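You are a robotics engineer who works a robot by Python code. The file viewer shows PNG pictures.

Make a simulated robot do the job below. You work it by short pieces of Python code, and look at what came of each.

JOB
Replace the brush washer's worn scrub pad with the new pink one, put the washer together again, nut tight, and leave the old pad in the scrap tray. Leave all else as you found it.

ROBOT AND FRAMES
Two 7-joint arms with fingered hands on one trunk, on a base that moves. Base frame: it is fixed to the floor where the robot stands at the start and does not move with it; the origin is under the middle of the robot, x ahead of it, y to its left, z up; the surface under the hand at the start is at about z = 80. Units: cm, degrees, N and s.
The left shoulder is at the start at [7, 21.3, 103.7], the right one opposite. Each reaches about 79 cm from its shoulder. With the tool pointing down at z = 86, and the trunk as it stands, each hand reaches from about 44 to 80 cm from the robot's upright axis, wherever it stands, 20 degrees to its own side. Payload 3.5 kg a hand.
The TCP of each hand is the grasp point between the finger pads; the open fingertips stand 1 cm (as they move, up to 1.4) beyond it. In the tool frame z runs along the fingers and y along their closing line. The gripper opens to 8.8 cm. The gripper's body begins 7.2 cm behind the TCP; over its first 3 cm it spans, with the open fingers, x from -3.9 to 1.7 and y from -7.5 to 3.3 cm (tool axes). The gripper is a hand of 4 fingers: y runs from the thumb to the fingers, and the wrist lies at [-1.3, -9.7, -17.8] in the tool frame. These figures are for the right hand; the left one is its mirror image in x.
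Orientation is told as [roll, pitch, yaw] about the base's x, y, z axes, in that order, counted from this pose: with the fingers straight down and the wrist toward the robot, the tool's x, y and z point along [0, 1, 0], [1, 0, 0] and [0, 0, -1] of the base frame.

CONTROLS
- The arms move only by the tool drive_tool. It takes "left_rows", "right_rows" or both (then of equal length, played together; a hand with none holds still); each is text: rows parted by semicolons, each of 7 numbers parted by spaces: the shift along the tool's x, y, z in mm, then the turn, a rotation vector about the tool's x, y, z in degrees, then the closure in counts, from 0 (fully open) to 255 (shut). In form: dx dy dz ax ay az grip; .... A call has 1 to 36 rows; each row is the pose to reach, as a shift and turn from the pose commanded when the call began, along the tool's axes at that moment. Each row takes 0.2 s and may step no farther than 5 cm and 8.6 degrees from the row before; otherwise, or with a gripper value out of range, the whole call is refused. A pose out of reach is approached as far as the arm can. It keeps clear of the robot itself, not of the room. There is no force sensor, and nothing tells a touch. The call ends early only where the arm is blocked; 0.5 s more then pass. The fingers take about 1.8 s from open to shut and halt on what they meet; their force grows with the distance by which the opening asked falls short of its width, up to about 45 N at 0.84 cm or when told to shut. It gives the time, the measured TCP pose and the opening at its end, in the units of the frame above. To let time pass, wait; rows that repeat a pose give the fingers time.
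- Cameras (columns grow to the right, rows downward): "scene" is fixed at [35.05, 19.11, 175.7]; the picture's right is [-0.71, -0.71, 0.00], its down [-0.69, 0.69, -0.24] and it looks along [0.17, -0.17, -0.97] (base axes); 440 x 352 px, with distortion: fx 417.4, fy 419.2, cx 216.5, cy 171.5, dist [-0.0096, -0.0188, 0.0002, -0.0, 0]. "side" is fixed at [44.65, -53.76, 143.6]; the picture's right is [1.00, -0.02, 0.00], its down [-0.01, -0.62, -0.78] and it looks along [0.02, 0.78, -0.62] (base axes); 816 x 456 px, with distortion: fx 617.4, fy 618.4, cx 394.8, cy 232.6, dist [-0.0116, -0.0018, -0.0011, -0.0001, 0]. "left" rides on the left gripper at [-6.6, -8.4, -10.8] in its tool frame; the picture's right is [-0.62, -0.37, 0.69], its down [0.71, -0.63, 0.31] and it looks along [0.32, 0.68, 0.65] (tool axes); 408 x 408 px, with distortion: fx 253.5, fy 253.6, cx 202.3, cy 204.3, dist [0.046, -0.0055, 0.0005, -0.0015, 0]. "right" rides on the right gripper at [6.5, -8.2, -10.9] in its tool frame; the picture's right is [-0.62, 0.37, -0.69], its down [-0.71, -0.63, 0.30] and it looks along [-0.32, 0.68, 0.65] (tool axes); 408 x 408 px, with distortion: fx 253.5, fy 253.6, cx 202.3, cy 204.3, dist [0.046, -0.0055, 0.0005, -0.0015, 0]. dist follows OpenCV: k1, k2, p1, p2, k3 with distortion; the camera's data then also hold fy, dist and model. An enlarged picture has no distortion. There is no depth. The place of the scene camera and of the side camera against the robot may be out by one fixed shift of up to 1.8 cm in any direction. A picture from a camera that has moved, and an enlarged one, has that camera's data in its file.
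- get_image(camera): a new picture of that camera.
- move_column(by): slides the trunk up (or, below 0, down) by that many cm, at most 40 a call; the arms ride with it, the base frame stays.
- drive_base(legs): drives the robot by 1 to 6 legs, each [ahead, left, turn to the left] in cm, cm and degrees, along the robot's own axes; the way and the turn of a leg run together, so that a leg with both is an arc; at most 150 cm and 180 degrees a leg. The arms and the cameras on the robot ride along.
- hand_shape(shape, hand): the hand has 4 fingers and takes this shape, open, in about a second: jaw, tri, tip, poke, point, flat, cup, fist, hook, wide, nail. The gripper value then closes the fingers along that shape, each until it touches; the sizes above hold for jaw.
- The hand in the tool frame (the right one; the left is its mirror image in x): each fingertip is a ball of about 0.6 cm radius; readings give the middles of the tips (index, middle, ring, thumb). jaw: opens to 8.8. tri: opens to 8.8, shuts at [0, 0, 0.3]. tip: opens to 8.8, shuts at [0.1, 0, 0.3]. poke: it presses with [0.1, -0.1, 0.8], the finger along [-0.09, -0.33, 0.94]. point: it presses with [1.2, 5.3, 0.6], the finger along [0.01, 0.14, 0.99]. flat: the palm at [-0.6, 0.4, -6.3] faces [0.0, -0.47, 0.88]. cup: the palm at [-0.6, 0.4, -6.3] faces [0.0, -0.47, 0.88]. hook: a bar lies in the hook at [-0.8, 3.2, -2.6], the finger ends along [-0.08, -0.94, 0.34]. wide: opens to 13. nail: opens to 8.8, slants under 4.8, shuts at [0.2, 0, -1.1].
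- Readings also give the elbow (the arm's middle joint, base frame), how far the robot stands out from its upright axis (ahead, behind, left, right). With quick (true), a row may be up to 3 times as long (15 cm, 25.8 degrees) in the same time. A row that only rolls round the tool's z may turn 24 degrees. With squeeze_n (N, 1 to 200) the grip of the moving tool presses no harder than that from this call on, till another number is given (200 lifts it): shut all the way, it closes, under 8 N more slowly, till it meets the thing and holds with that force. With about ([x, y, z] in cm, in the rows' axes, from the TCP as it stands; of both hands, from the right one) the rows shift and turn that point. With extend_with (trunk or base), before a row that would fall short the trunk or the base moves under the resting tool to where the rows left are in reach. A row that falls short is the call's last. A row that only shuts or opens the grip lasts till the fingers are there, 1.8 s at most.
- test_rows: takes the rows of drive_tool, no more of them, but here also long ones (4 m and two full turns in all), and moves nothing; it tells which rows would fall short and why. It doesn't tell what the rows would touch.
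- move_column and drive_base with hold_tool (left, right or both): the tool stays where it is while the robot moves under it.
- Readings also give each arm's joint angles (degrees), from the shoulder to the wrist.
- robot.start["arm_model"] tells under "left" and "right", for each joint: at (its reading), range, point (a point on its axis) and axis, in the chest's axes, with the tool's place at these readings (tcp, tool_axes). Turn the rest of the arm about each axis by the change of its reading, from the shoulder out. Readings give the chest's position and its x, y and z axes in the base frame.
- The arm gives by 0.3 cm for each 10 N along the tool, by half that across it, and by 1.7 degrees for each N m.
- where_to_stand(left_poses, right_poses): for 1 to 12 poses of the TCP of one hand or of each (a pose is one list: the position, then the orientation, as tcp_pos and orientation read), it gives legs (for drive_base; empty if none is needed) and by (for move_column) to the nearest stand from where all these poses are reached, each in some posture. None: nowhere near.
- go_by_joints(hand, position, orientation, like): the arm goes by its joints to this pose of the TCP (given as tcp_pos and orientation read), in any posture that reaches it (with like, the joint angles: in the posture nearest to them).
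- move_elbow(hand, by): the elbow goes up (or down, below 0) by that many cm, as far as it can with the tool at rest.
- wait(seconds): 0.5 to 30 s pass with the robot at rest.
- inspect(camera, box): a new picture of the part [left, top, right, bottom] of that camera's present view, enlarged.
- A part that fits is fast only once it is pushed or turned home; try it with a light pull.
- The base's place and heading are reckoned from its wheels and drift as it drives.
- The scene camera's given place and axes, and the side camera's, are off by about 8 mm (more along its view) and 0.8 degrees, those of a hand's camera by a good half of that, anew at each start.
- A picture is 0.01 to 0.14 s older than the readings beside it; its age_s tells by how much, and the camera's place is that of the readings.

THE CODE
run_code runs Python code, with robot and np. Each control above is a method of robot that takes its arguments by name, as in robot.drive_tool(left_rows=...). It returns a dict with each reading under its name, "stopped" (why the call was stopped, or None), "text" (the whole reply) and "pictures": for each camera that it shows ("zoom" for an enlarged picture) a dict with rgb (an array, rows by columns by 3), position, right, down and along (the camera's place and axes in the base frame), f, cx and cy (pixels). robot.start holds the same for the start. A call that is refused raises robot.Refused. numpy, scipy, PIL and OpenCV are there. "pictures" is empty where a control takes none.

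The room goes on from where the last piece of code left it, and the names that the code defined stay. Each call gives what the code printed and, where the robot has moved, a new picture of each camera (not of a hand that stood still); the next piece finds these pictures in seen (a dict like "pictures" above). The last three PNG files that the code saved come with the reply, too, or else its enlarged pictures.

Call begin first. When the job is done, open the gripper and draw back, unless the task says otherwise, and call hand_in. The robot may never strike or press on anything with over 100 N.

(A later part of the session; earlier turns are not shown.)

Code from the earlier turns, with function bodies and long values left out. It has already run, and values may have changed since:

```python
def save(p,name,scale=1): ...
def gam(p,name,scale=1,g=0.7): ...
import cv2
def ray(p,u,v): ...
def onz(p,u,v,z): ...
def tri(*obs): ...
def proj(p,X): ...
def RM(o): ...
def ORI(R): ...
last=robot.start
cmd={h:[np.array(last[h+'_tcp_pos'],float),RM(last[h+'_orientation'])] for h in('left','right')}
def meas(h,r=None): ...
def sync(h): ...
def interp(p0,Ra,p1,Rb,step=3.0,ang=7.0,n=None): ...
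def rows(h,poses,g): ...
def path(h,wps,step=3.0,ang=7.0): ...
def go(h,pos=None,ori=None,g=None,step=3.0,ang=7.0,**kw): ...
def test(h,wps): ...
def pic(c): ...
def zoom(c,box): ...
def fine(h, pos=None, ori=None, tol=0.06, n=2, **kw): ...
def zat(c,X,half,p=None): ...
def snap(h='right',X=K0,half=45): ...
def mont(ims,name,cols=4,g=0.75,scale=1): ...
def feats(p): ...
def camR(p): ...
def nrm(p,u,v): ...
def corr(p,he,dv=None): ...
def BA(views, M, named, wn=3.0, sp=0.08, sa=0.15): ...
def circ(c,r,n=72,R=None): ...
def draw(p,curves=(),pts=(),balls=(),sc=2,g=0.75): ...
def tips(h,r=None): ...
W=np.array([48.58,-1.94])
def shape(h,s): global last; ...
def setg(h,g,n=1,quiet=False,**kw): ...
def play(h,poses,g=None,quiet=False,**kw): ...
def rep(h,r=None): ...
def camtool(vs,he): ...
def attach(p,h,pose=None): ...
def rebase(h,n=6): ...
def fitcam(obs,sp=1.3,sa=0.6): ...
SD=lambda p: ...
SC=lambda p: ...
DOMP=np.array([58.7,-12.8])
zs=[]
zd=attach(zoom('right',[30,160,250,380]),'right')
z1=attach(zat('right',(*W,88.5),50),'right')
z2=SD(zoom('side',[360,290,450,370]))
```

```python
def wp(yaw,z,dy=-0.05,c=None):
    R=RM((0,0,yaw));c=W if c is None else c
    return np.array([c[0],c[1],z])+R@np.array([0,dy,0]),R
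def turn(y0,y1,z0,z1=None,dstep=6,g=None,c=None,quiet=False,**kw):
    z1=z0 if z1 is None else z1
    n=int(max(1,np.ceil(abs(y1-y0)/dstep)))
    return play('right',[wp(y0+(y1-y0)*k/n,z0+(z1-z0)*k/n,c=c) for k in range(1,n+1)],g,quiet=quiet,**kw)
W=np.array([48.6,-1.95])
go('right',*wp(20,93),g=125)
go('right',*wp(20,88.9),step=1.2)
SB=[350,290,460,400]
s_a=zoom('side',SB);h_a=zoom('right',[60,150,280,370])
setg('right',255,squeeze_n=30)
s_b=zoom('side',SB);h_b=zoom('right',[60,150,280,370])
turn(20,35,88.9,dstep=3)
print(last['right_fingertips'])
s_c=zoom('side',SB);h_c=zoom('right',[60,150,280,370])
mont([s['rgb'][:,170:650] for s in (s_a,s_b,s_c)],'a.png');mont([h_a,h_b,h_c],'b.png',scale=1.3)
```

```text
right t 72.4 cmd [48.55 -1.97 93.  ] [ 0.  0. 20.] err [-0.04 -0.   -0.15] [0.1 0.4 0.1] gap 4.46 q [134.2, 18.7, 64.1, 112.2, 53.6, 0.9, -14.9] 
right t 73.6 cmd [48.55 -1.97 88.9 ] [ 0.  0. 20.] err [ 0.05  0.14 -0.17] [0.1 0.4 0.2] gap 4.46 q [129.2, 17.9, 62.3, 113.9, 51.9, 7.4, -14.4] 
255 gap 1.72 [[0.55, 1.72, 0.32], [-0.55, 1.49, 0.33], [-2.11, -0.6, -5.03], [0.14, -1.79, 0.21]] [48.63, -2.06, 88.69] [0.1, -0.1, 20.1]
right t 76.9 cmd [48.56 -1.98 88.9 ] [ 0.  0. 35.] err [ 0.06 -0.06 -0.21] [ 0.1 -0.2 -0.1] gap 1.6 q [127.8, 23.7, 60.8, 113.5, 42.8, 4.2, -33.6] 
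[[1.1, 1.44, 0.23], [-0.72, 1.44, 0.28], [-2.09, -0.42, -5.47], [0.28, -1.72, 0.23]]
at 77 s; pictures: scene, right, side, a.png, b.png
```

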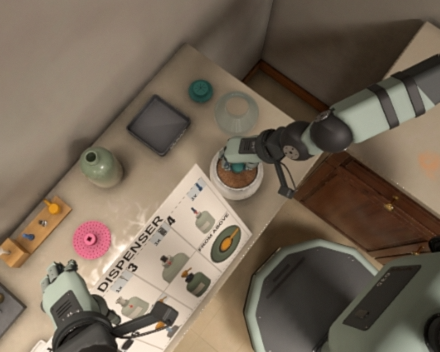

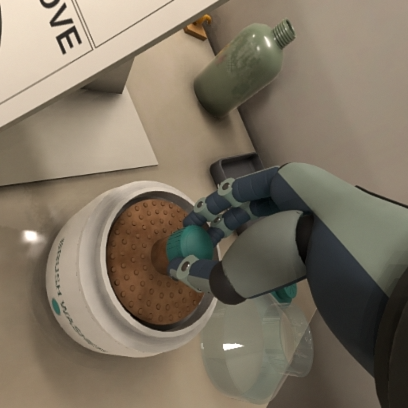

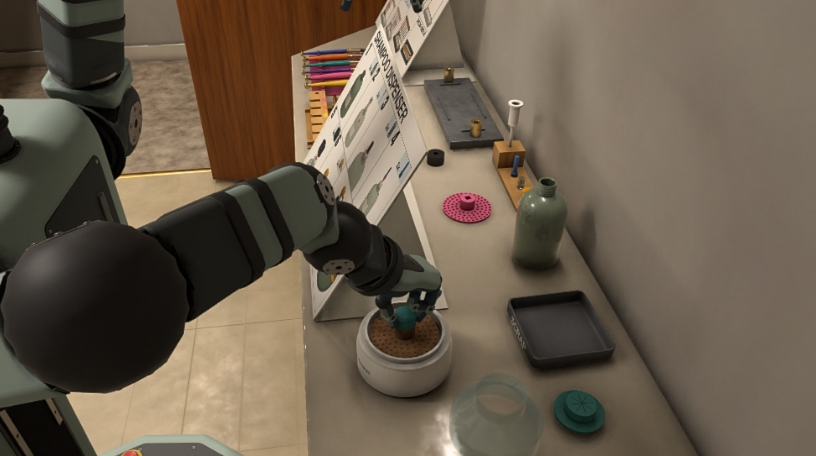

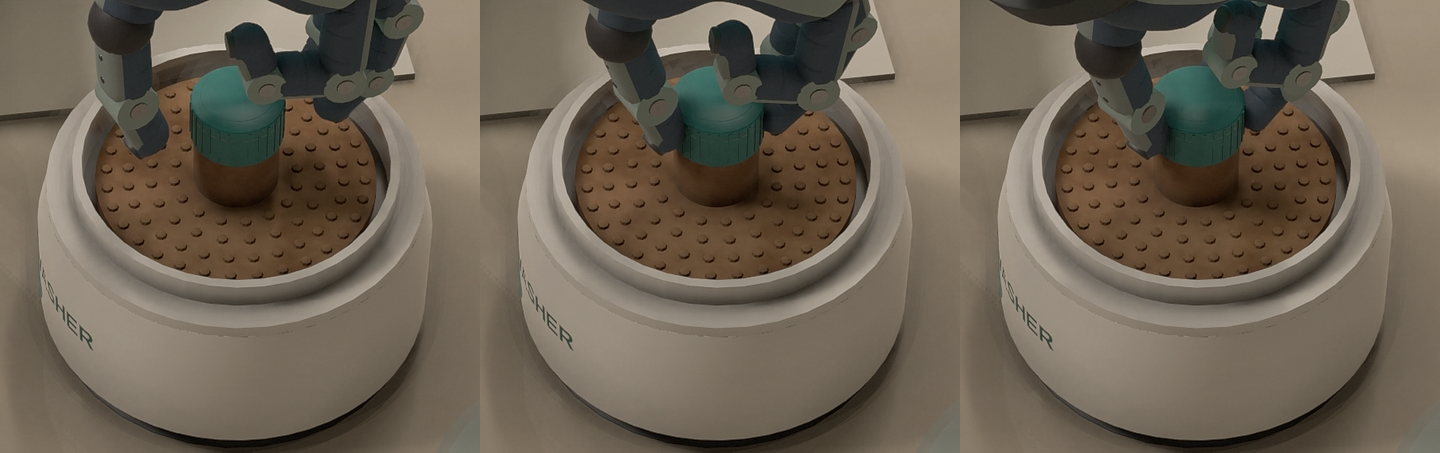

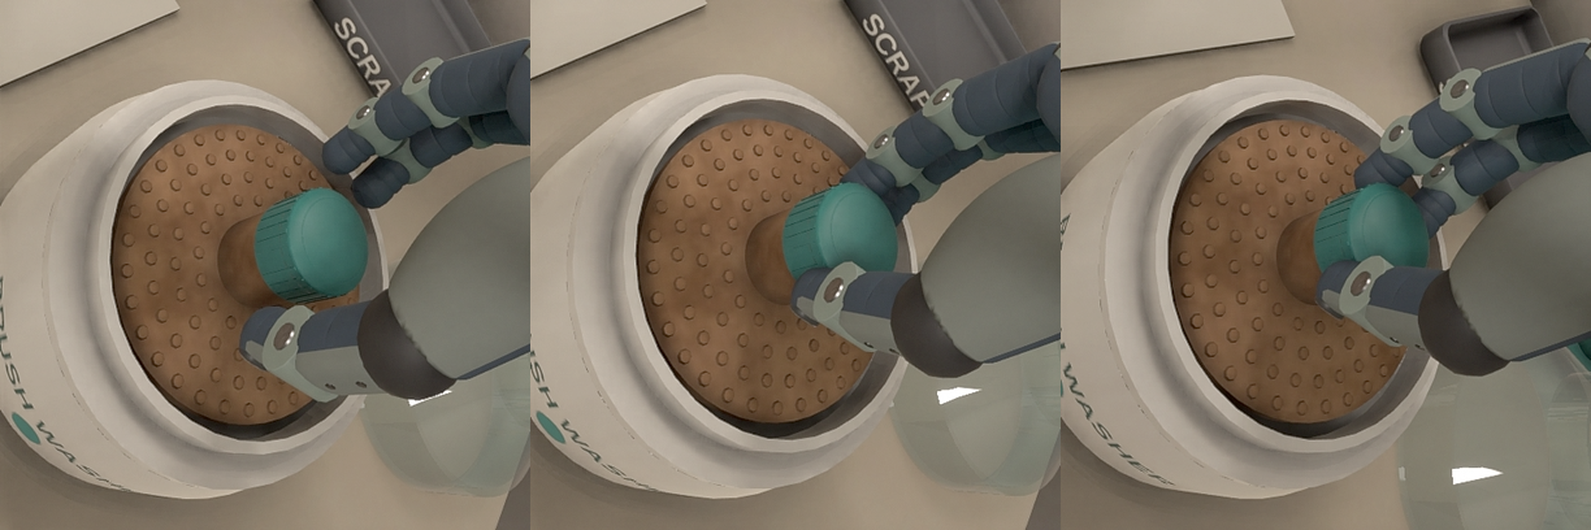

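```python
NB=[155,215,225,285]
zs=[zoom('right',NB)];ss=[zoom('side',[375,300,435,360])]
for y in (35,40,45):
    turn(y,y+5,88.9,dstep=2.5);print(last['right_fingertips'])
    zs.append(zoom('right',NB));ss.append(zoom('side',[375,300,435,360]))
mont(zs+[s['rgb'][20:428,204:612] for s in ss],'a.png')
```

```text
right t 77.6 cmd [48.56 -1.98 88.9 ] [ 0.  0. 40.] err [ 0.03 -0.03 -0.2 ] [ 0.1 -0.3 -0.1] gap 1.6 q [127.5, 25.0, 60.3, 113.1, 40.2, 2.2, -39.6] 
[[0.97, 1.4, 0.3], [-0.83, 1.49, 0.27], [-2.09, -0.42, -5.47], [0.26, -1.71, 0.14]]
right t 79.0 cmd [48.56 -1.99 88.9 ] [ 0.  0. 45.] err [ 0.03  0.04 -0.23] [-0.3 -0.3 -0.2] gap 1.59 q [127.2, 26.0, 59.9, 112.1, 38.0, -0.7, -45.3] 
[[0.92, 1.49, 0.3], [-0.83, 1.49, 0.27], [-2.09, -0.42, -5.47], [0.15, -1.63, 0.16]]
right t 79.8 cmd [48.57 -1.99 88.9 ] [ 0.  0. 50.] err [-0.03  0.07 -0.23] [0.1 0.  0.2] gap 1.57 q [126.5, 27.2, 59.4, 110.9, 35.3, -3.9, -51.5] 
[[0.9, 1.42, 0.32], [-0.83, 1.49, 0.27], [-2.09, -0.42, -5.47], [-0.06, -1.57, 0.21]]
at 80 s; pictures: scene, right, side, a.png
```

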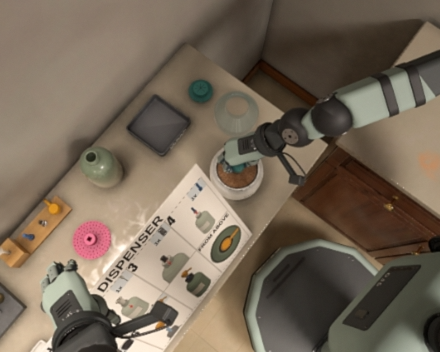

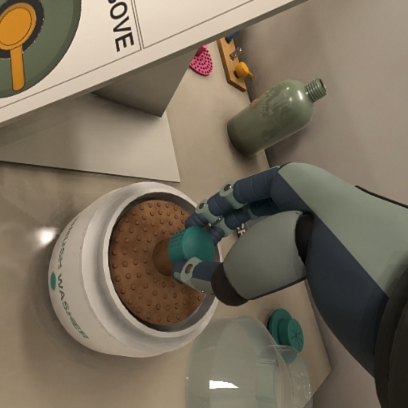

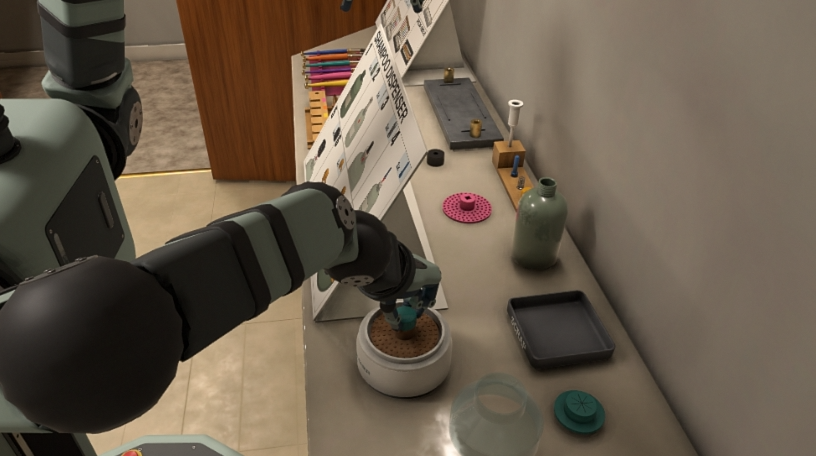

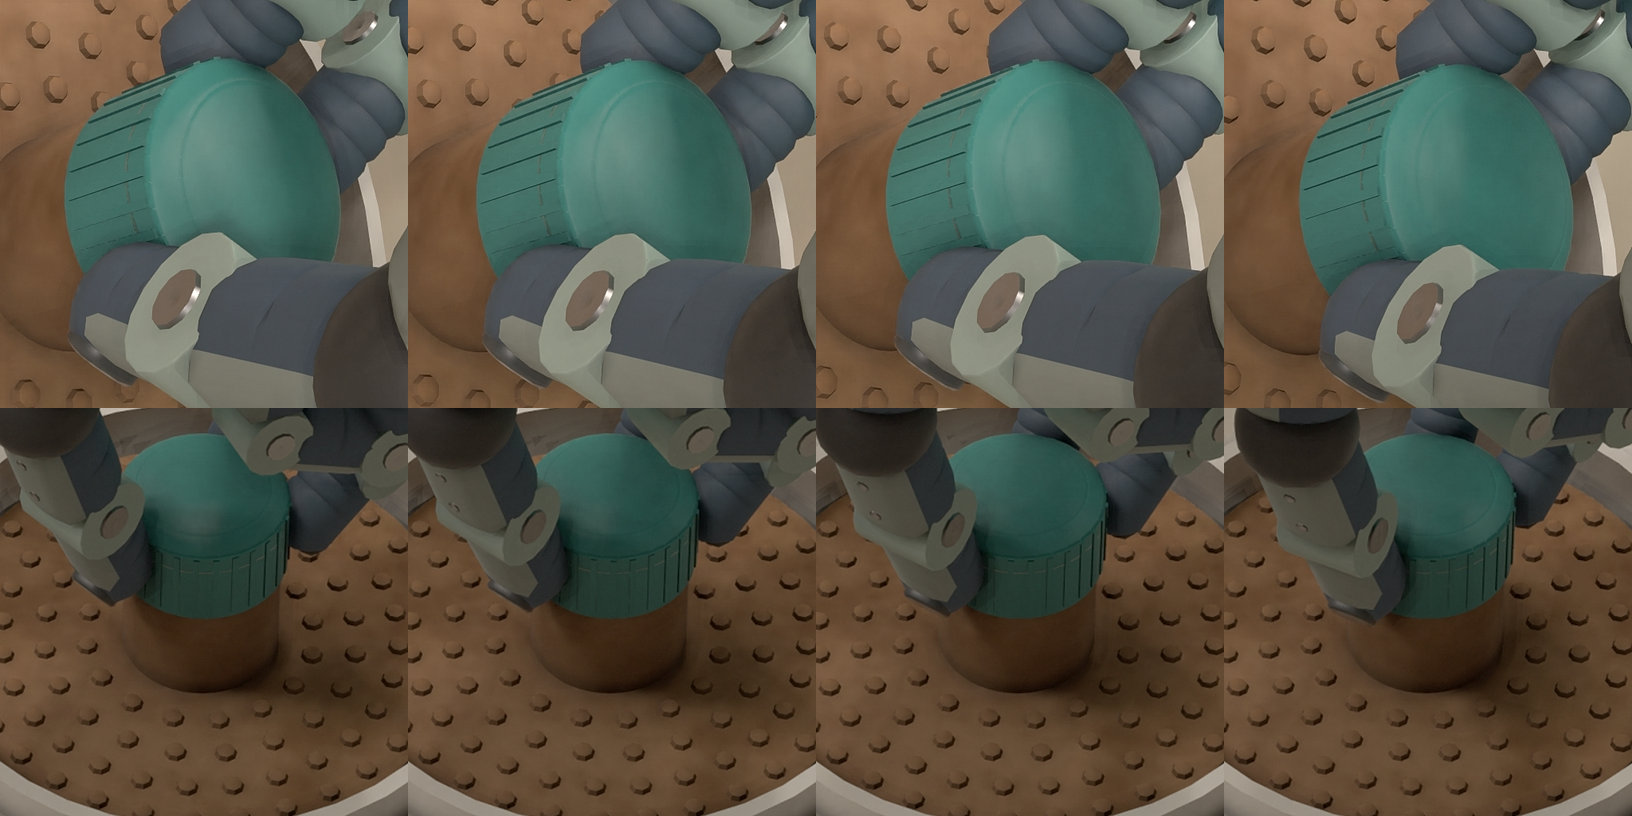

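```python
NS=[385,300,425,345]
def nutpic(): return SD(zoom('side',NS))
turn(50,120,88.9,89.0,dstep=7)
tot=100
ss=[]
for k in range(2):
    setg('right',135,n=1,quiet=True)
    turn(120,10,89.0+0.08*k,dstep=12,quiet=True)
    ss.append(nutpic())
    setg('right',255,squeeze_n=12)
    turn(10,120,89.0+0.08*k,89.08+0.08*k,dstep=8);tot+=110
    print(last['right_fingertips'])
setg('right',135,n=1,quiet=True)
turn(120,10,89.16,dstep=12,quiet=True)
ss.append(nutpic())
mont([draw(s,[circ([*W,89.3],1.4),circ([*W,87.9],1.4)],sc=2)[:,500:1130] for s in ss],'a.png',g=1,scale=0.85)
gam(zoom('side',SB),'b.png')
```

```text
right t 82.3 cmd [48.62 -1.99 89.  ] [  0.   0. 120.] err [-0.15  0.06 -0.23] [0.2 0.1 0.3] gap 1.69 q [122.4, 14.3, 47.7, 80.2, 18.4, -61.5, -112.8] 
255 gap 2.16 [[0.74, 1.71, 0.3], [-0.73, 1.64, 0.25], [-2.02, -0.57, -4.99], [-0.11, -1.78, 0.16]] [48.63, -1.83, 88.88] [0.0, -0.2, 10.2]
right t 91.7 cmd [48.62 -1.99 89.08] [  0.   0. 120.] err [-0.02  0.19 -0.24] [0.1 0.2 0.3] gap 2.16 q [121.8, 14.2, 48.6, 79.4, 20.1, -62.0, -113.9] 
[[0.81, 1.52, 0.29], [-0.65, 1.56, 0.31], [-2.23, -0.39, -5.48], [-0.17, -1.74, 0.25]]
255 gap 2.14 [[0.72, 1.67, 0.32], [-0.69, 1.62, 0.45], [-2.08, -0.61, -4.89], [0.01, -1.81, 0.23]] [48.6, -1.86, 89.03] [0.0, -0.1, 10.3]
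right t 100.3 cmd [48.62 -1.99 89.16] [  0.   0. 120.] err [-0.09 -0.02  0.07] [-0.   0.2  0.1] gap 2.04 q [121.7, 14.5, 49.6, 79.3, 22.2, -61.7, -115.0] 
[[0.79, 1.64, 0.29], [-0.8, 1.47, 0.31], [-2.11, -0.37, -5.52], [-0.01, -1.68, 0.18]]
at 104 s; pictures: scene, right, side, a.png, b.png
```

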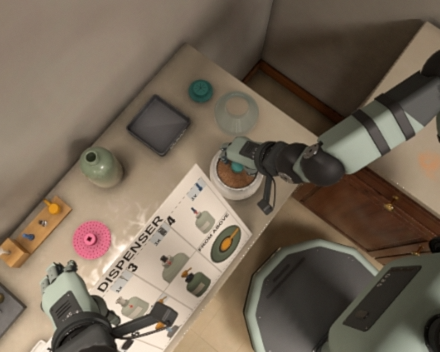

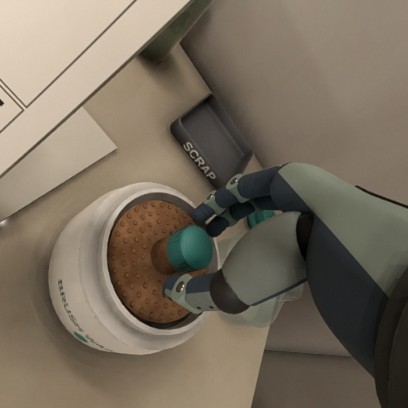

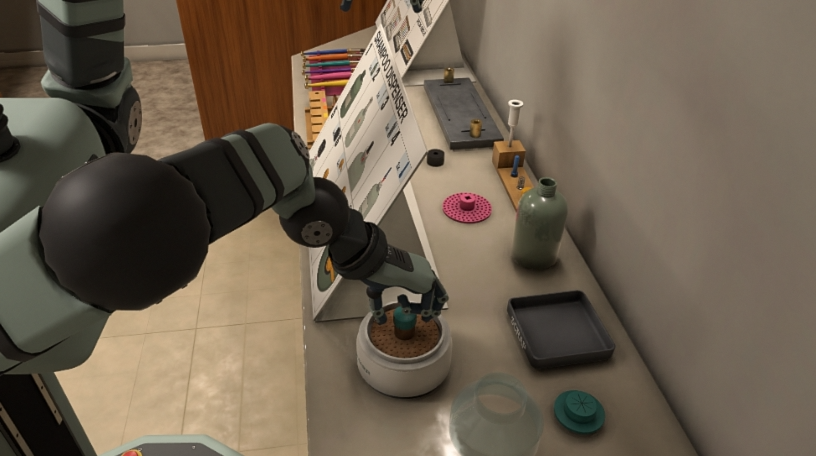

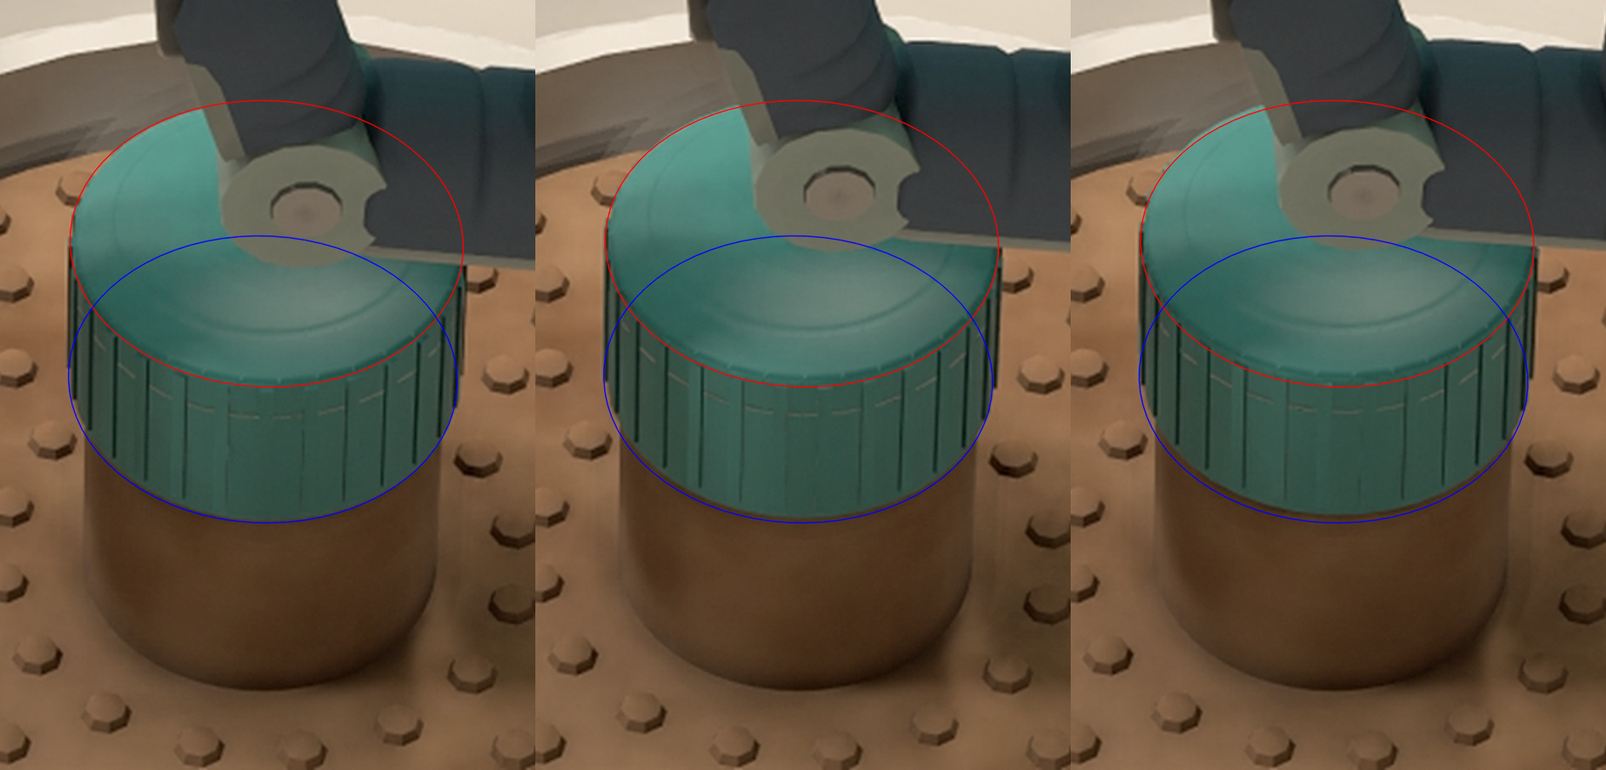

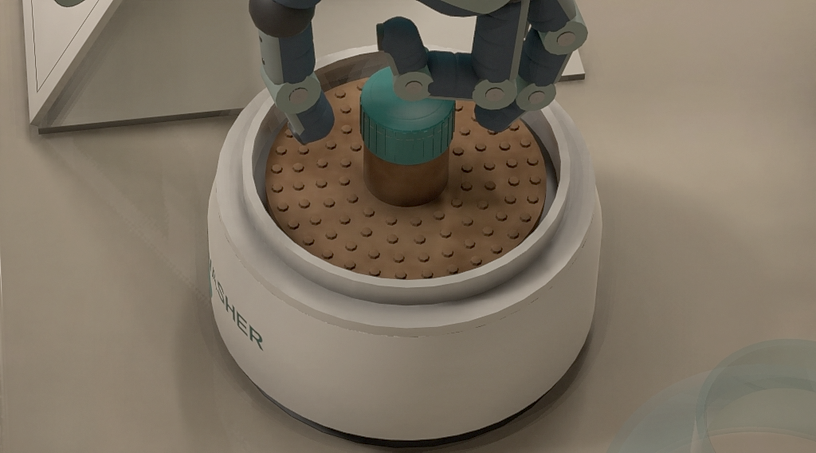

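```python
def nut_bottom_z(s):
    # height of the nut's front bottom edge in a side zoom
    zz=np.arange(87.3,89.0,0.004);vals=[]
    for a in np.radians([-110,-100,-90,-80,-70]):
        P=np.stack([np.full_like(zz,W[0]+1.4*np.cos(a)),np.full_like(zz,W[1]+1.4*np.sin(a)),zz],1);uv=proj(s,P).astype(np.float32)
        c=cv2.remap(s['rgb'].astype(np.float32),uv[:,:1],uv[:,1:],cv2.INTER_LINEAR)[:,0]
        gr=(c[:,1]-c[:,0])/(c[:,1]+c[:,0]+1)
        k=np.where(gr<0.05)[0];vals.append(zz[k[-1]] if len(k) else np.nan)
    return round(float(np.nanmedian(vals)),3)
print([nut_bottom_z(s) for s in ss], nut_bottom_z(z2))
def shift(a,b,box):
    x0,y0,x1,y1=box;A=cv2.cvtColor(a['rgb'],cv2.COLOR_RGB2GRAY);B=cv2.cvtColor(b['rgb'],cv2.COLOR_RGB2GRAY);m=25
    X0,Y0=max(x0-m,0),max(y0-m,0)
    r=cv2.matchTemplate(B[Y0:y1+m,X0:x1+m],A[y0:y1,x0:x1],cv2.TM_CCOEFF_NORMED);j,i=np.unravel_index(r.argmax(),r.shape)
    return (int(i+X0-x0),int(j+Y0-y0),round(float(r.max()),2))
NB2=[125,200,225,300]
def stroke_off(z):
    global tot
    setg('right',255,squeeze_n=10,quiet=True)
    turn(10,120,z,z+0.04,dstep=8,quiet=True);tot+=110
    a=zoom('right',NB2)
    turn(120,120,z+0.34,quiet=True)
    b=zoom('right',NB2)
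    sn=shift(a,b,(175,120,260,200));sp=shift(a,b,(30,40,120,200))
    print(tot,'nut',sn,'pad',sp,last['right_finger_gap'])
    return a,b,(sn[0]-sp[0])
zn=89.1
ims=[]
for k in range(3):
    a,b,d=stroke_off(zn);ims+= [a,b]
    if abs(d)>=6: print('free?');break
    turn(120,120,zn+0.04,quiet=True)
    setg('right',135,n=1,quiet=True);zn+=0.04
    turn(120,10,zn,dstep=12,quiet=True)
    print('bottom',nut_bottom_z(nutpic()))
mont(ims,'a.png')
```

```text
[87.924, 87.952, 87.984] 87.904
430 nut (0, 1, 0.94) pad (3, -2, 0.78) 2.12
bottom 88.008
540 nut (0, 2, 0.92) pad (0, 2, 0.96) 2.22
bottom 88.036
650 nut (-1, 0, 0.95) pad (3, -3, 0.78) 2.28
bottom 88.056
at 133 s; pictures: scene, side, a.png
```

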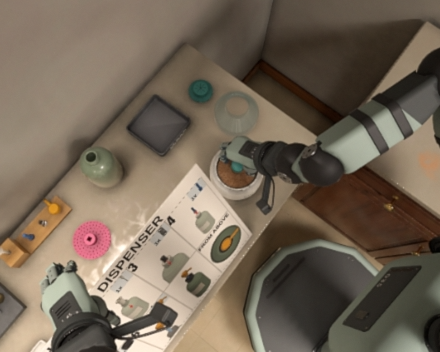

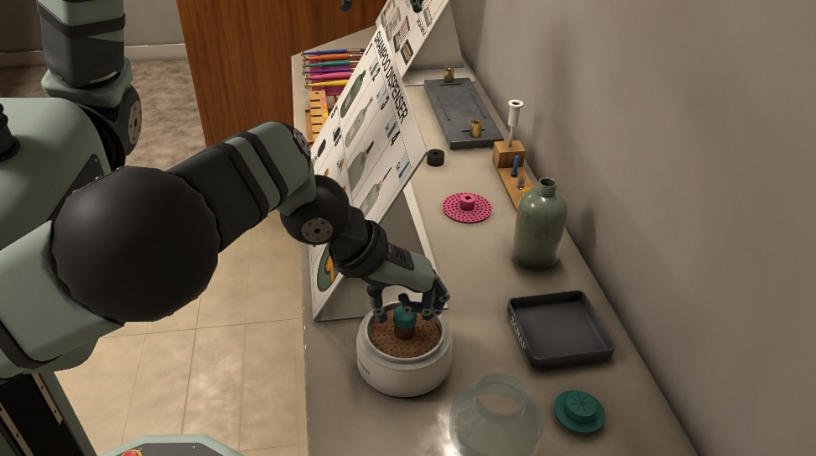

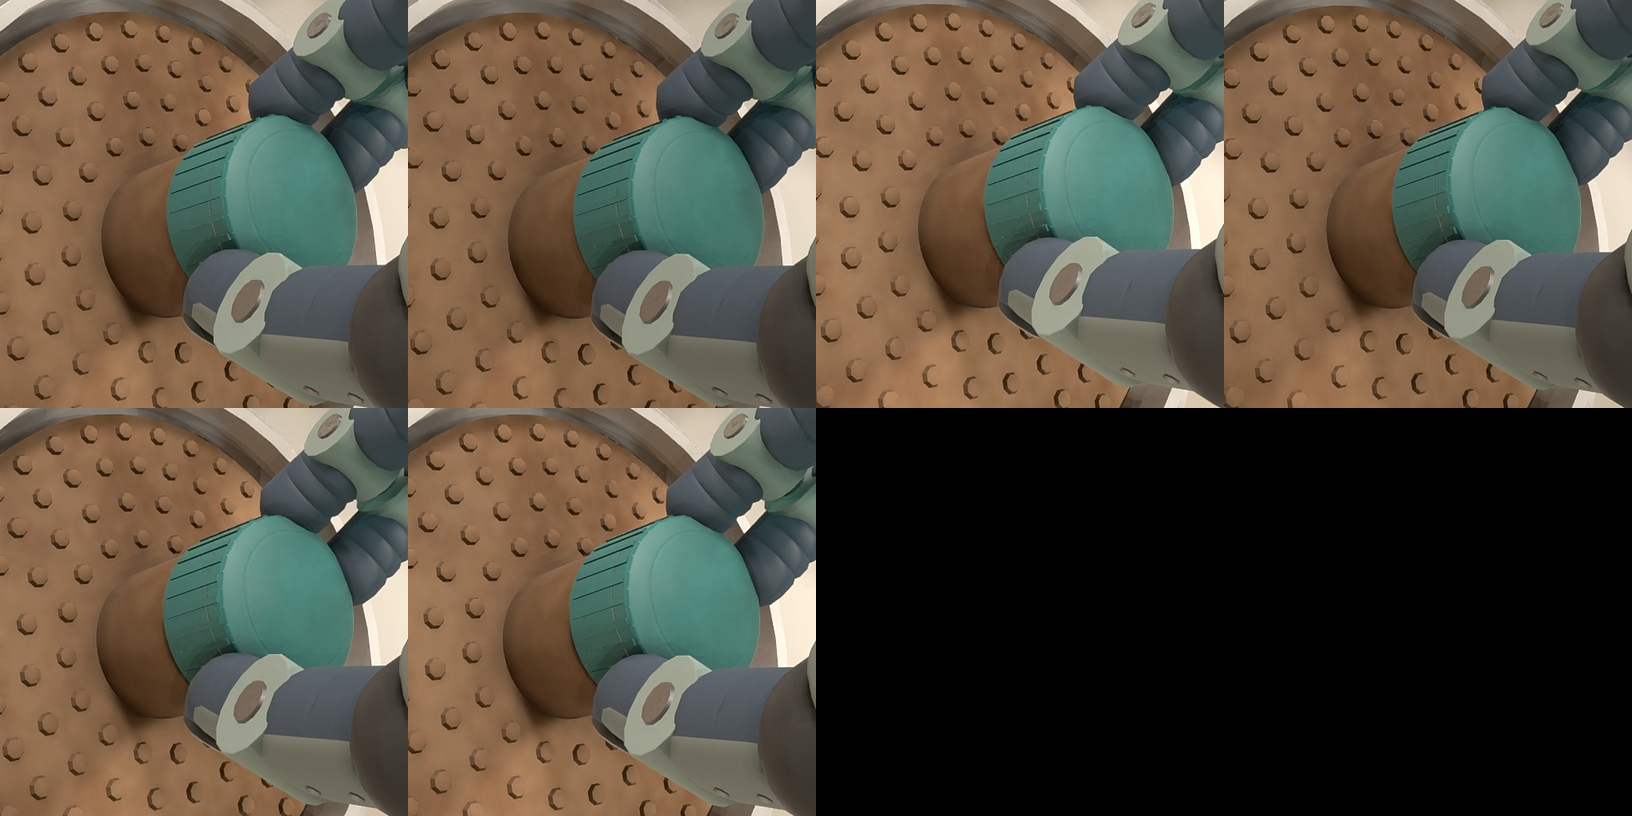

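```python
s_now=zoom('side',SB)
print('text shift',shift(s_a,s_now,(215,270,270,355)),'foot',shift(s_a,s_now,(250,380,560,430)))
ims=[]
for k in range(3):
    a,b,d=stroke_off(zn);ims+= [a,b]
    if abs(d)>=6: print('free?');break
    turn(120,120,zn+0.04,quiet=True)
    setg('right',135,n=1,quiet=True);zn+=0.03
    turn(120,10,zn,dstep=12,quiet=True)
    s_now=zoom('side',SB)
    print('bottom',nut_bottom_z(nutpic()),'text shift',shift(s_a,s_now,(215,270,270,355)))
mont(ims,'a.png')
```

```text
text shift (0, 0, 1.0) foot (0, 0, 1.0)
760 nut (-2, 1, 0.98) pad (0, 0, 0.94) 2.14
bottom 88.084 text shift (0, 0, 1.0)
870 nut (-2, 2, 0.95) pad (0, 2, 0.91) 2.09
bottom 88.108 text shift (0, 0, 1.0)
980 nut (-2, 0, 0.96) pad (0, -1, 0.93) 2.09
bottom 88.128 text shift (0, 0, 1.0)
at 163 s; pictures: scene, side, a.png
```

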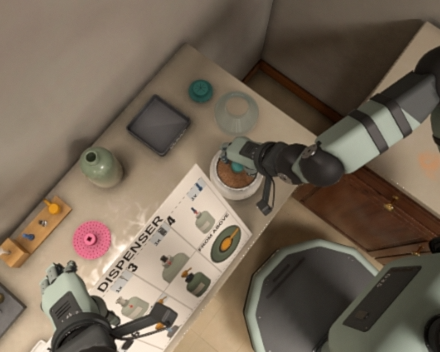

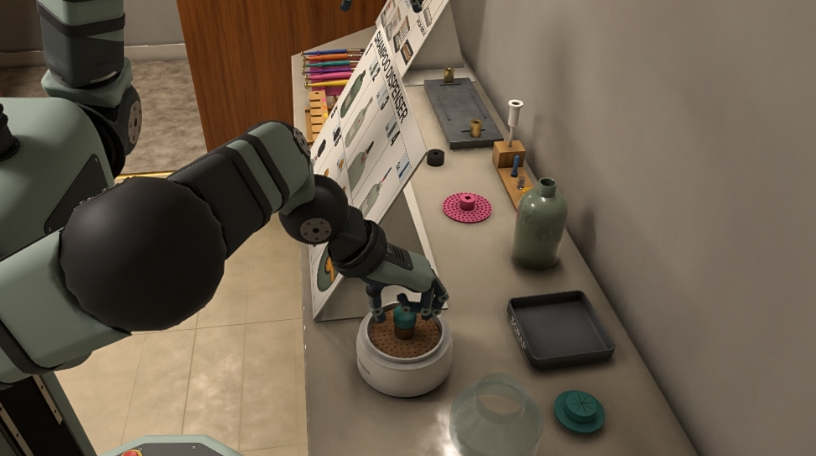

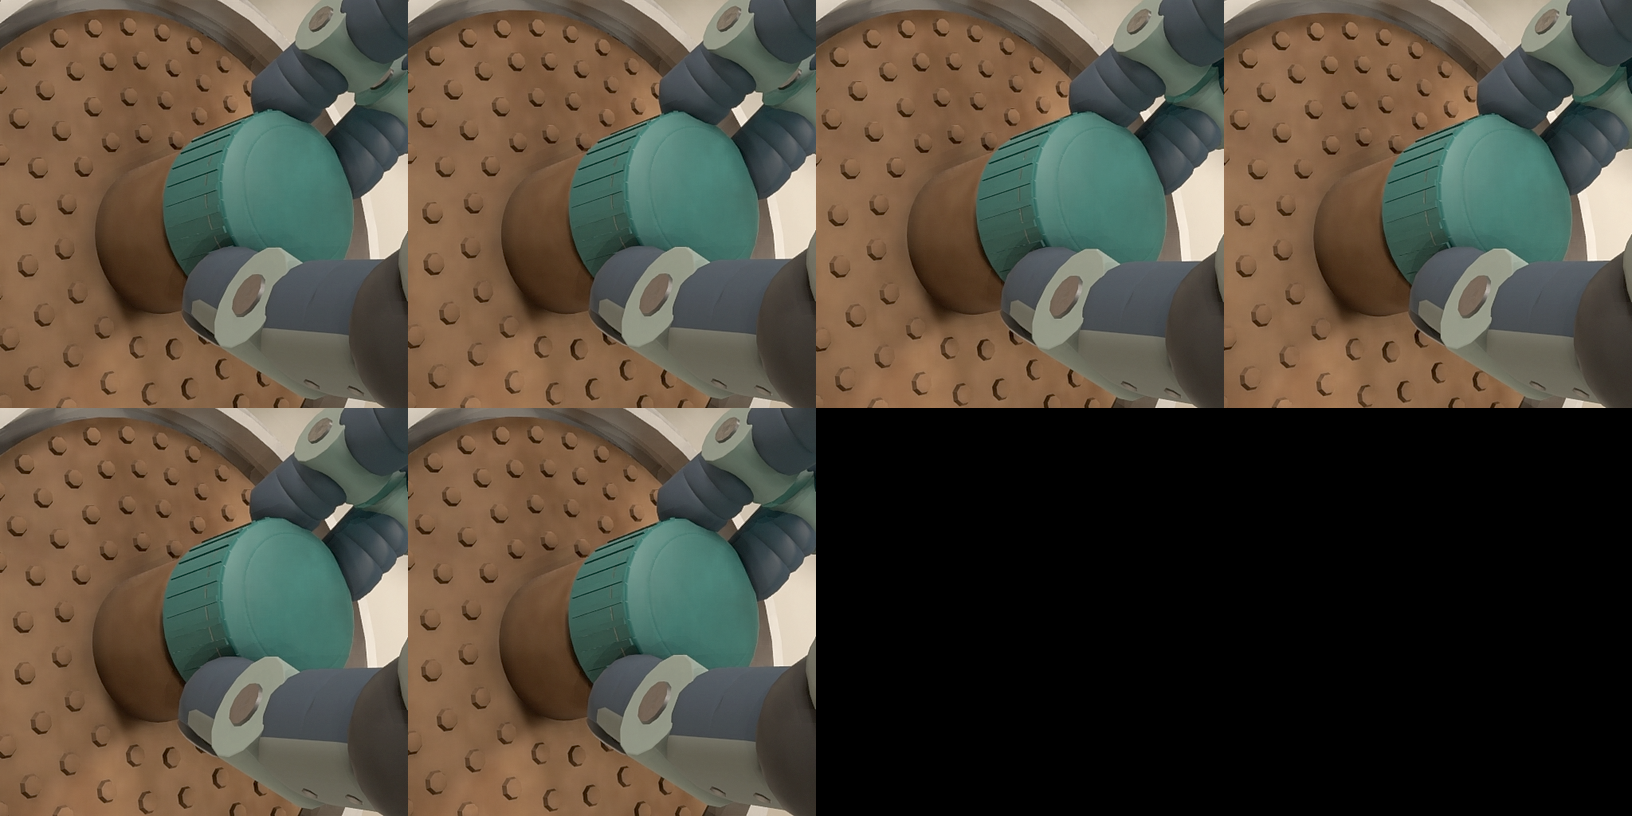

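```python
ims=[]
for k in range(5):
    a,b,d=stroke_off(zn);ims= [a,b]
    if abs(d)>=6: print('free?');break
    turn(120,120,zn+0.04,quiet=True)
    setg('right',135,n=1,quiet=True);zn+=0.025
    turn(120,10,zn,dstep=12,quiet=True)
    s_now=zoom('side',SB);sn_=nutpic()
    print('bottom',nut_bottom_z(sn_),'text shift',shift(s_a,s_now,(215,270,270,355)))
mont(ims+[sn_['rgb'][20:428,204:612]],'a.png')
```

```text
1090 nut (-2, 0, 0.97) pad (0, 0, 0.96) 2.46
bottom 88.16 text shift (0, 0, 1.0)
1200 nut (-3, 1, 0.97) pad (0, 0, 0.9) 2.18
bottom 88.188 text shift (0, 0, 1.0)
1310 nut (-1, 0, 0.98) pad (0, 0, 0.95) 2.09
bottom 88.22 text shift (0, 0, 1.0)
1420 nut (-1, 1, 0.93) pad (1, 0, 0.91) 2.03
bottom 88.252 text shift (0, 0, 1.0)
1530 nut (-1, 0, 0.91) pad (-8, 6, 0.91) 2.14
free?
at 208 s; pictures: scene, right, side, a.png
```

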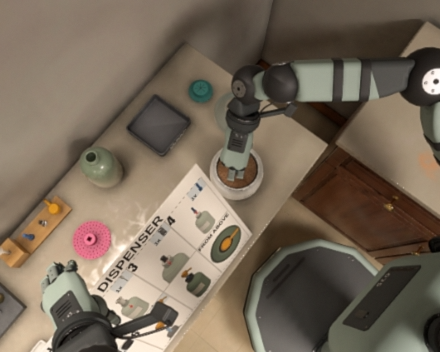

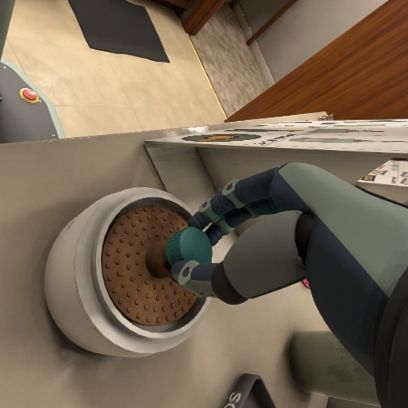

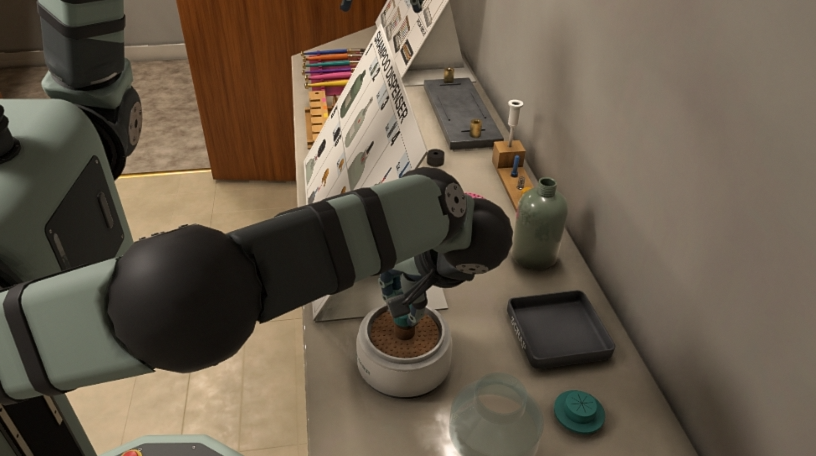

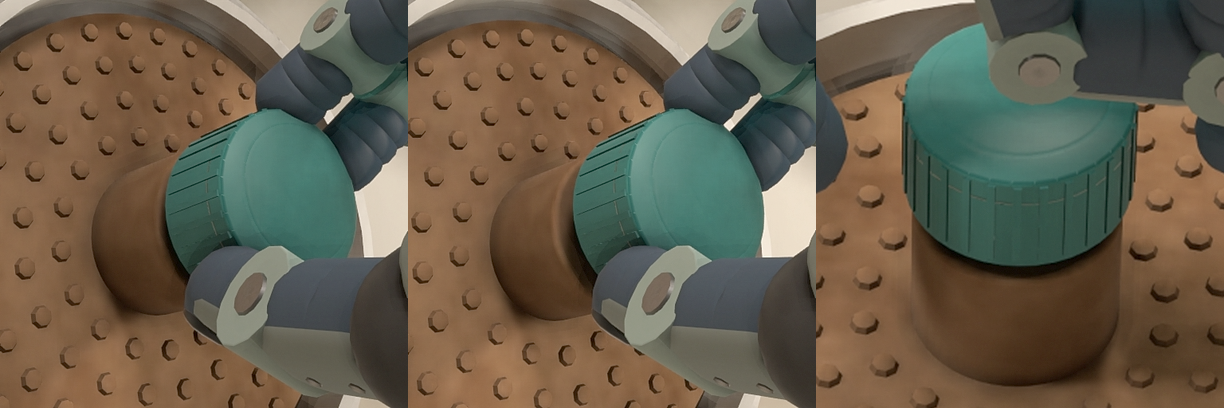

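```python
nut_ref=a;print(zn,cmd['right'][0],last['right_fingertips'])
go('right',wp(120,92.5)[0],step=0.6)
turn(120,55,92.5,94,dstep=8)
zh=attach(zat('right',(*W,88),35),'right');zs_=SD(zoom('side',NS));zn_=zoom('right',NB2)
mont([zh,zn_,zs_['rgb'][20:428,204:612]],'a.png',scale=1.35)
```

```text
89.41000000000004 [48.62 -1.99 89.75] [[0.74, 1.67, 0.24], [-0.61, 1.77, 0.28], [-2.03, -0.34, -5.59], [-0.01, -1.61, 0.2]]
right t 209.6 cmd [48.62 -1.99 92.5 ] [  0.   0. 120.] err [ 0.01 -0.07  0.06] [0.1 0.2 0. ] gap 2.14 q [122.3, 15.0, 57.4, 76.0, 36.4, -64.5, -122.1] 
right t 211.9 cmd [48.57 -1.99 94.  ] [ 0.  0. 55.] err [-0.2   0.   -0.12] [0.1 0.1 0.2] gap 2.14 q [121.0, 31.1, 77.3, 105.7, 50.8, -11.2, -60.7]
at 212 s; pictures: scene, right, side, a.png
```

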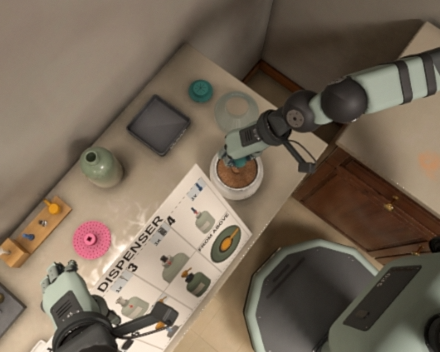

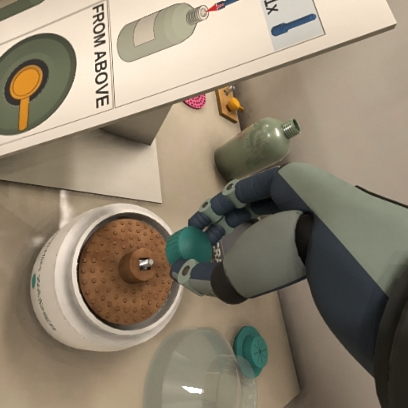

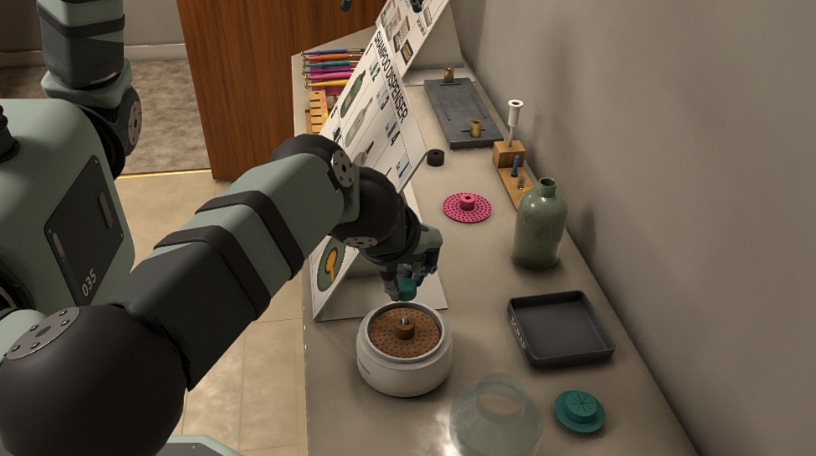

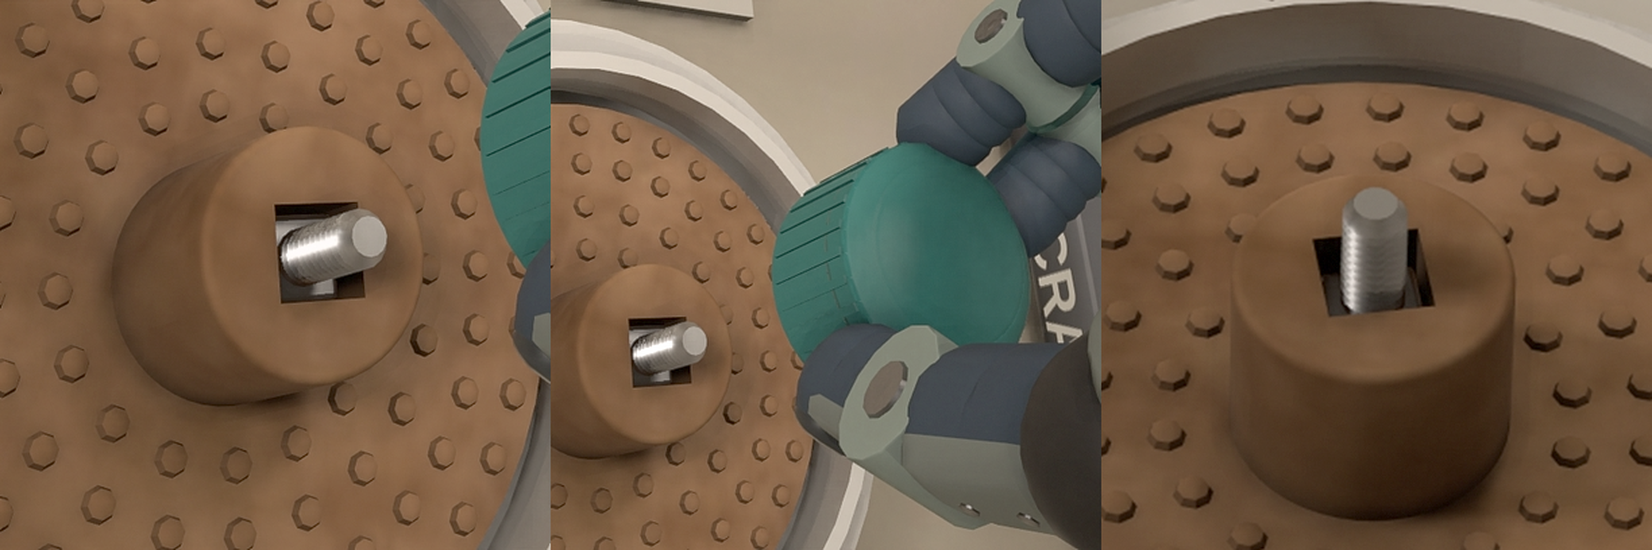

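```python
k=1.35
sq=[onz(zh,u/k,v/k,87.9) for u,v in [(275,205),(357,202),(365,297),(281,303)]];print(np.array(sq))
sq2=[onz(zs_,(u-1102)/k+204,v/k+20,87.9) for u,v in [(1312,238),(1418,229),(1435,306),(1326,317)]];print(np.array(sq2))
def sqang(P):
    P=np.array(P);d=np.roll(P,-1,0)-P;a=np.arctan2(d[:,1],d[:,0]);return np.degrees(np.angle(np.exp(4j*a).sum())/4),np.linalg.norm(d,axis=1).mean(),P.mean(0)
print(sqang(sq),sqang(sq2))
print('stud top',tri((zh,369/k,238/k),(zs_,(1376-1102)/k+204,204/k+20)))
NUTP=np.array([46.0,-14.5])
go('right',(*NUTP,93),step=2.5)
go('right',(*NUTP,82.3),step=2)
zs=[]
for z in (81.6,81.3,81.1):
    go('right',(*NUTP,z),step=0.35);zs.append(zoom('right',NB2))
mont(zs,'a.png')
```

```text
[[48.3  -1.47 87.9 ]
 [49.25 -1.35 87.9 ]
 [49.37 -2.31 87.9 ]
 [48.41 -2.42 87.9 ]]
[[48.07 -1.52 87.9 ]
 [49.04 -1.43 87.9 ]
 [49.15 -2.38 87.9 ]
 [48.16 -2.49 87.9 ]]
(np.float64(6.818500858371387), np.float64(0.9630434019294237), array([48.83, -1.89, 87.9 ])) (np.float64(6.112819689712863), np.float64(0.9754653228613012), array([48.6 , -1.95, 87.9 ]))
stud top (array([48.67, -1.98, 88.91]), [0.09, 0.09])
right t 213.7 cmd [ 46.  -14.5  93. ] [ 0.  0. 55.] err [ 0.08 -0.22 -0.12] [0.1 0.1 0.3] gap 2.16 q [124.7, 54.2, 73.3, 115.9, 53.6, -16.5, -73.6] 
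right t 216.1 cmd [ 46.  -14.5  82.3] [ 0.  0. 55.] err [ 0.02 -0.22  0.07] [0.1 0.1 0.3] gap 2.16 q [112.8, 55.5, 65.3, 118.5, 42.1, -3.4, -80.4] 
right t 217.0 cmd [ 46.  -14.5  81.6] [ 0.  0. 55.] err [-0.14 -0.2   0.  ] [0.  0.2 0.3] gap 2.16 q [110.4, 55.8, 66.9, 118.5, 42.5, -2.2, -81.2] 
right t 217.4 cmd [ 46.  -14.5  81.3] [ 0.  0. 55.] err [-0.03 -0.11  0.14] [0.1 0.1 0.3] gap 2.16 q [110.1, 55.7, 66.7, 118.4, 42.1, -1.9, -81.4] 
right t 217.9 cmd [ 46.  -14.5  81.1] [ 0.  0. 55.] err [-0.01 -0.15  0.23] [0.1 0.  0.3] gap 2.24 q [109.9, 55.7, 66.6, 118.3, 41.9, -1.8, -81.5]
at 218 s; pictures: scene, right, side, a.png
```

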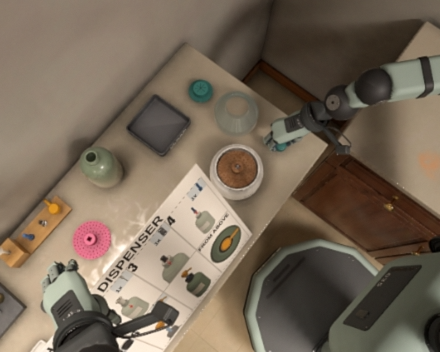

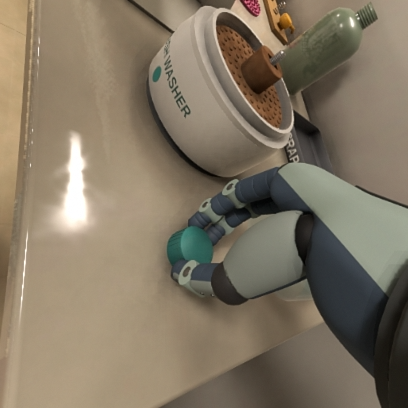

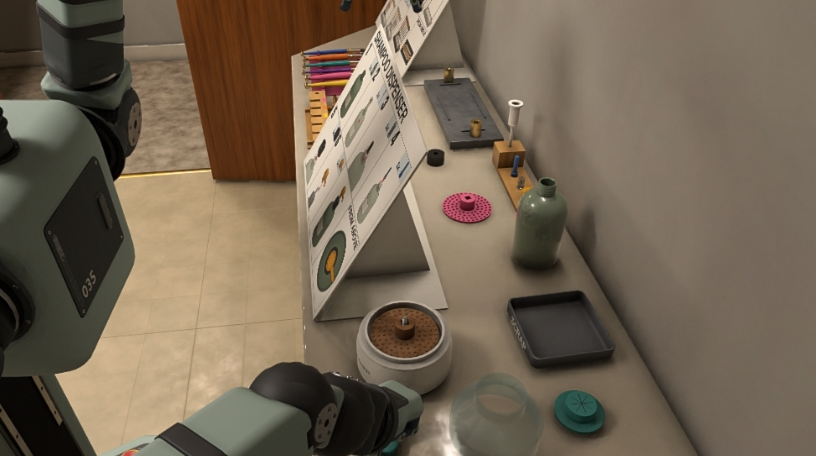

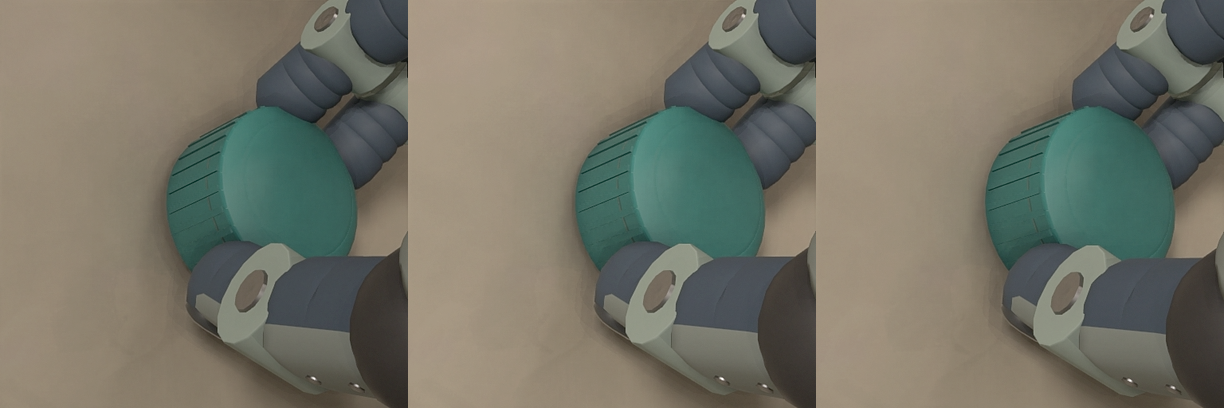

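```python
setg('right',135,n=2)
nz=attach(zoom('right',NB2),'right')
go('right',(*NUTP,85),step=1)
go('right',(*NUTP,93),step=2.5)
zt=SC(zoom('scene',[115,85,205,165]));zt2=SD(zoom('side',[495,280,625,375]))
go('right',*wp(55,93),g=130)
go('right',*wp(55,87.5),step=1.2)
za=zoom('right',NB2)
gam(zt,'a.png',2);gam(zt2,'b.png');mont([nz,za],'c.png')
```

```text
135 gap 4.03 [[0.76, 2.69, 0.31], [-0.76, 2.58, 0.41], [-2.1, -0.61, -4.69], [-0.17, -2.74, 0.21]] [45.93, -14.67, 81.14] [0.1, 0.0, 55.3]
right t 220.6 cmd [ 46.  -14.5  85. ] [ 0.  0. 55.] err [-0.24 -0.11  0.09] [0.1 0.1 0.3] gap 4.09 q [115.5, 55.7, 68.3, 119.0, 45.9, -6.0, -77.9] 
right t 222.0 cmd [ 46.  -14.5  93. ] [ 0.  0. 55.] err [-0.12  0.01 -0.03] [0.1 0.1 0.3] gap 4.09 q [126.1, 54.0, 71.8, 116.6, 52.7, -16.5, -72.7] 
right t 224.0 cmd [48.57 -1.99 93.  ] [ 0.  0. 55.] err [-0.11  0.08  0.13] [0.1 0.1 0.3] gap 4.2 q [120.6, 31.1, 76.7, 106.3, 50.1, -10.4, -60.7] 
right t 225.4 cmd [48.57 -1.99 87.5 ] [ 0.  0. 55.] err [-0.28 -0.09  0.  ] [-0.   0.1  0.3] gap 4.2 q [114.9, 31.6, 72.5, 108.9, 45.0, -3.1, -62.8]
at 225 s; pictures: scene, right, side, a.png, b.png, c.png
```

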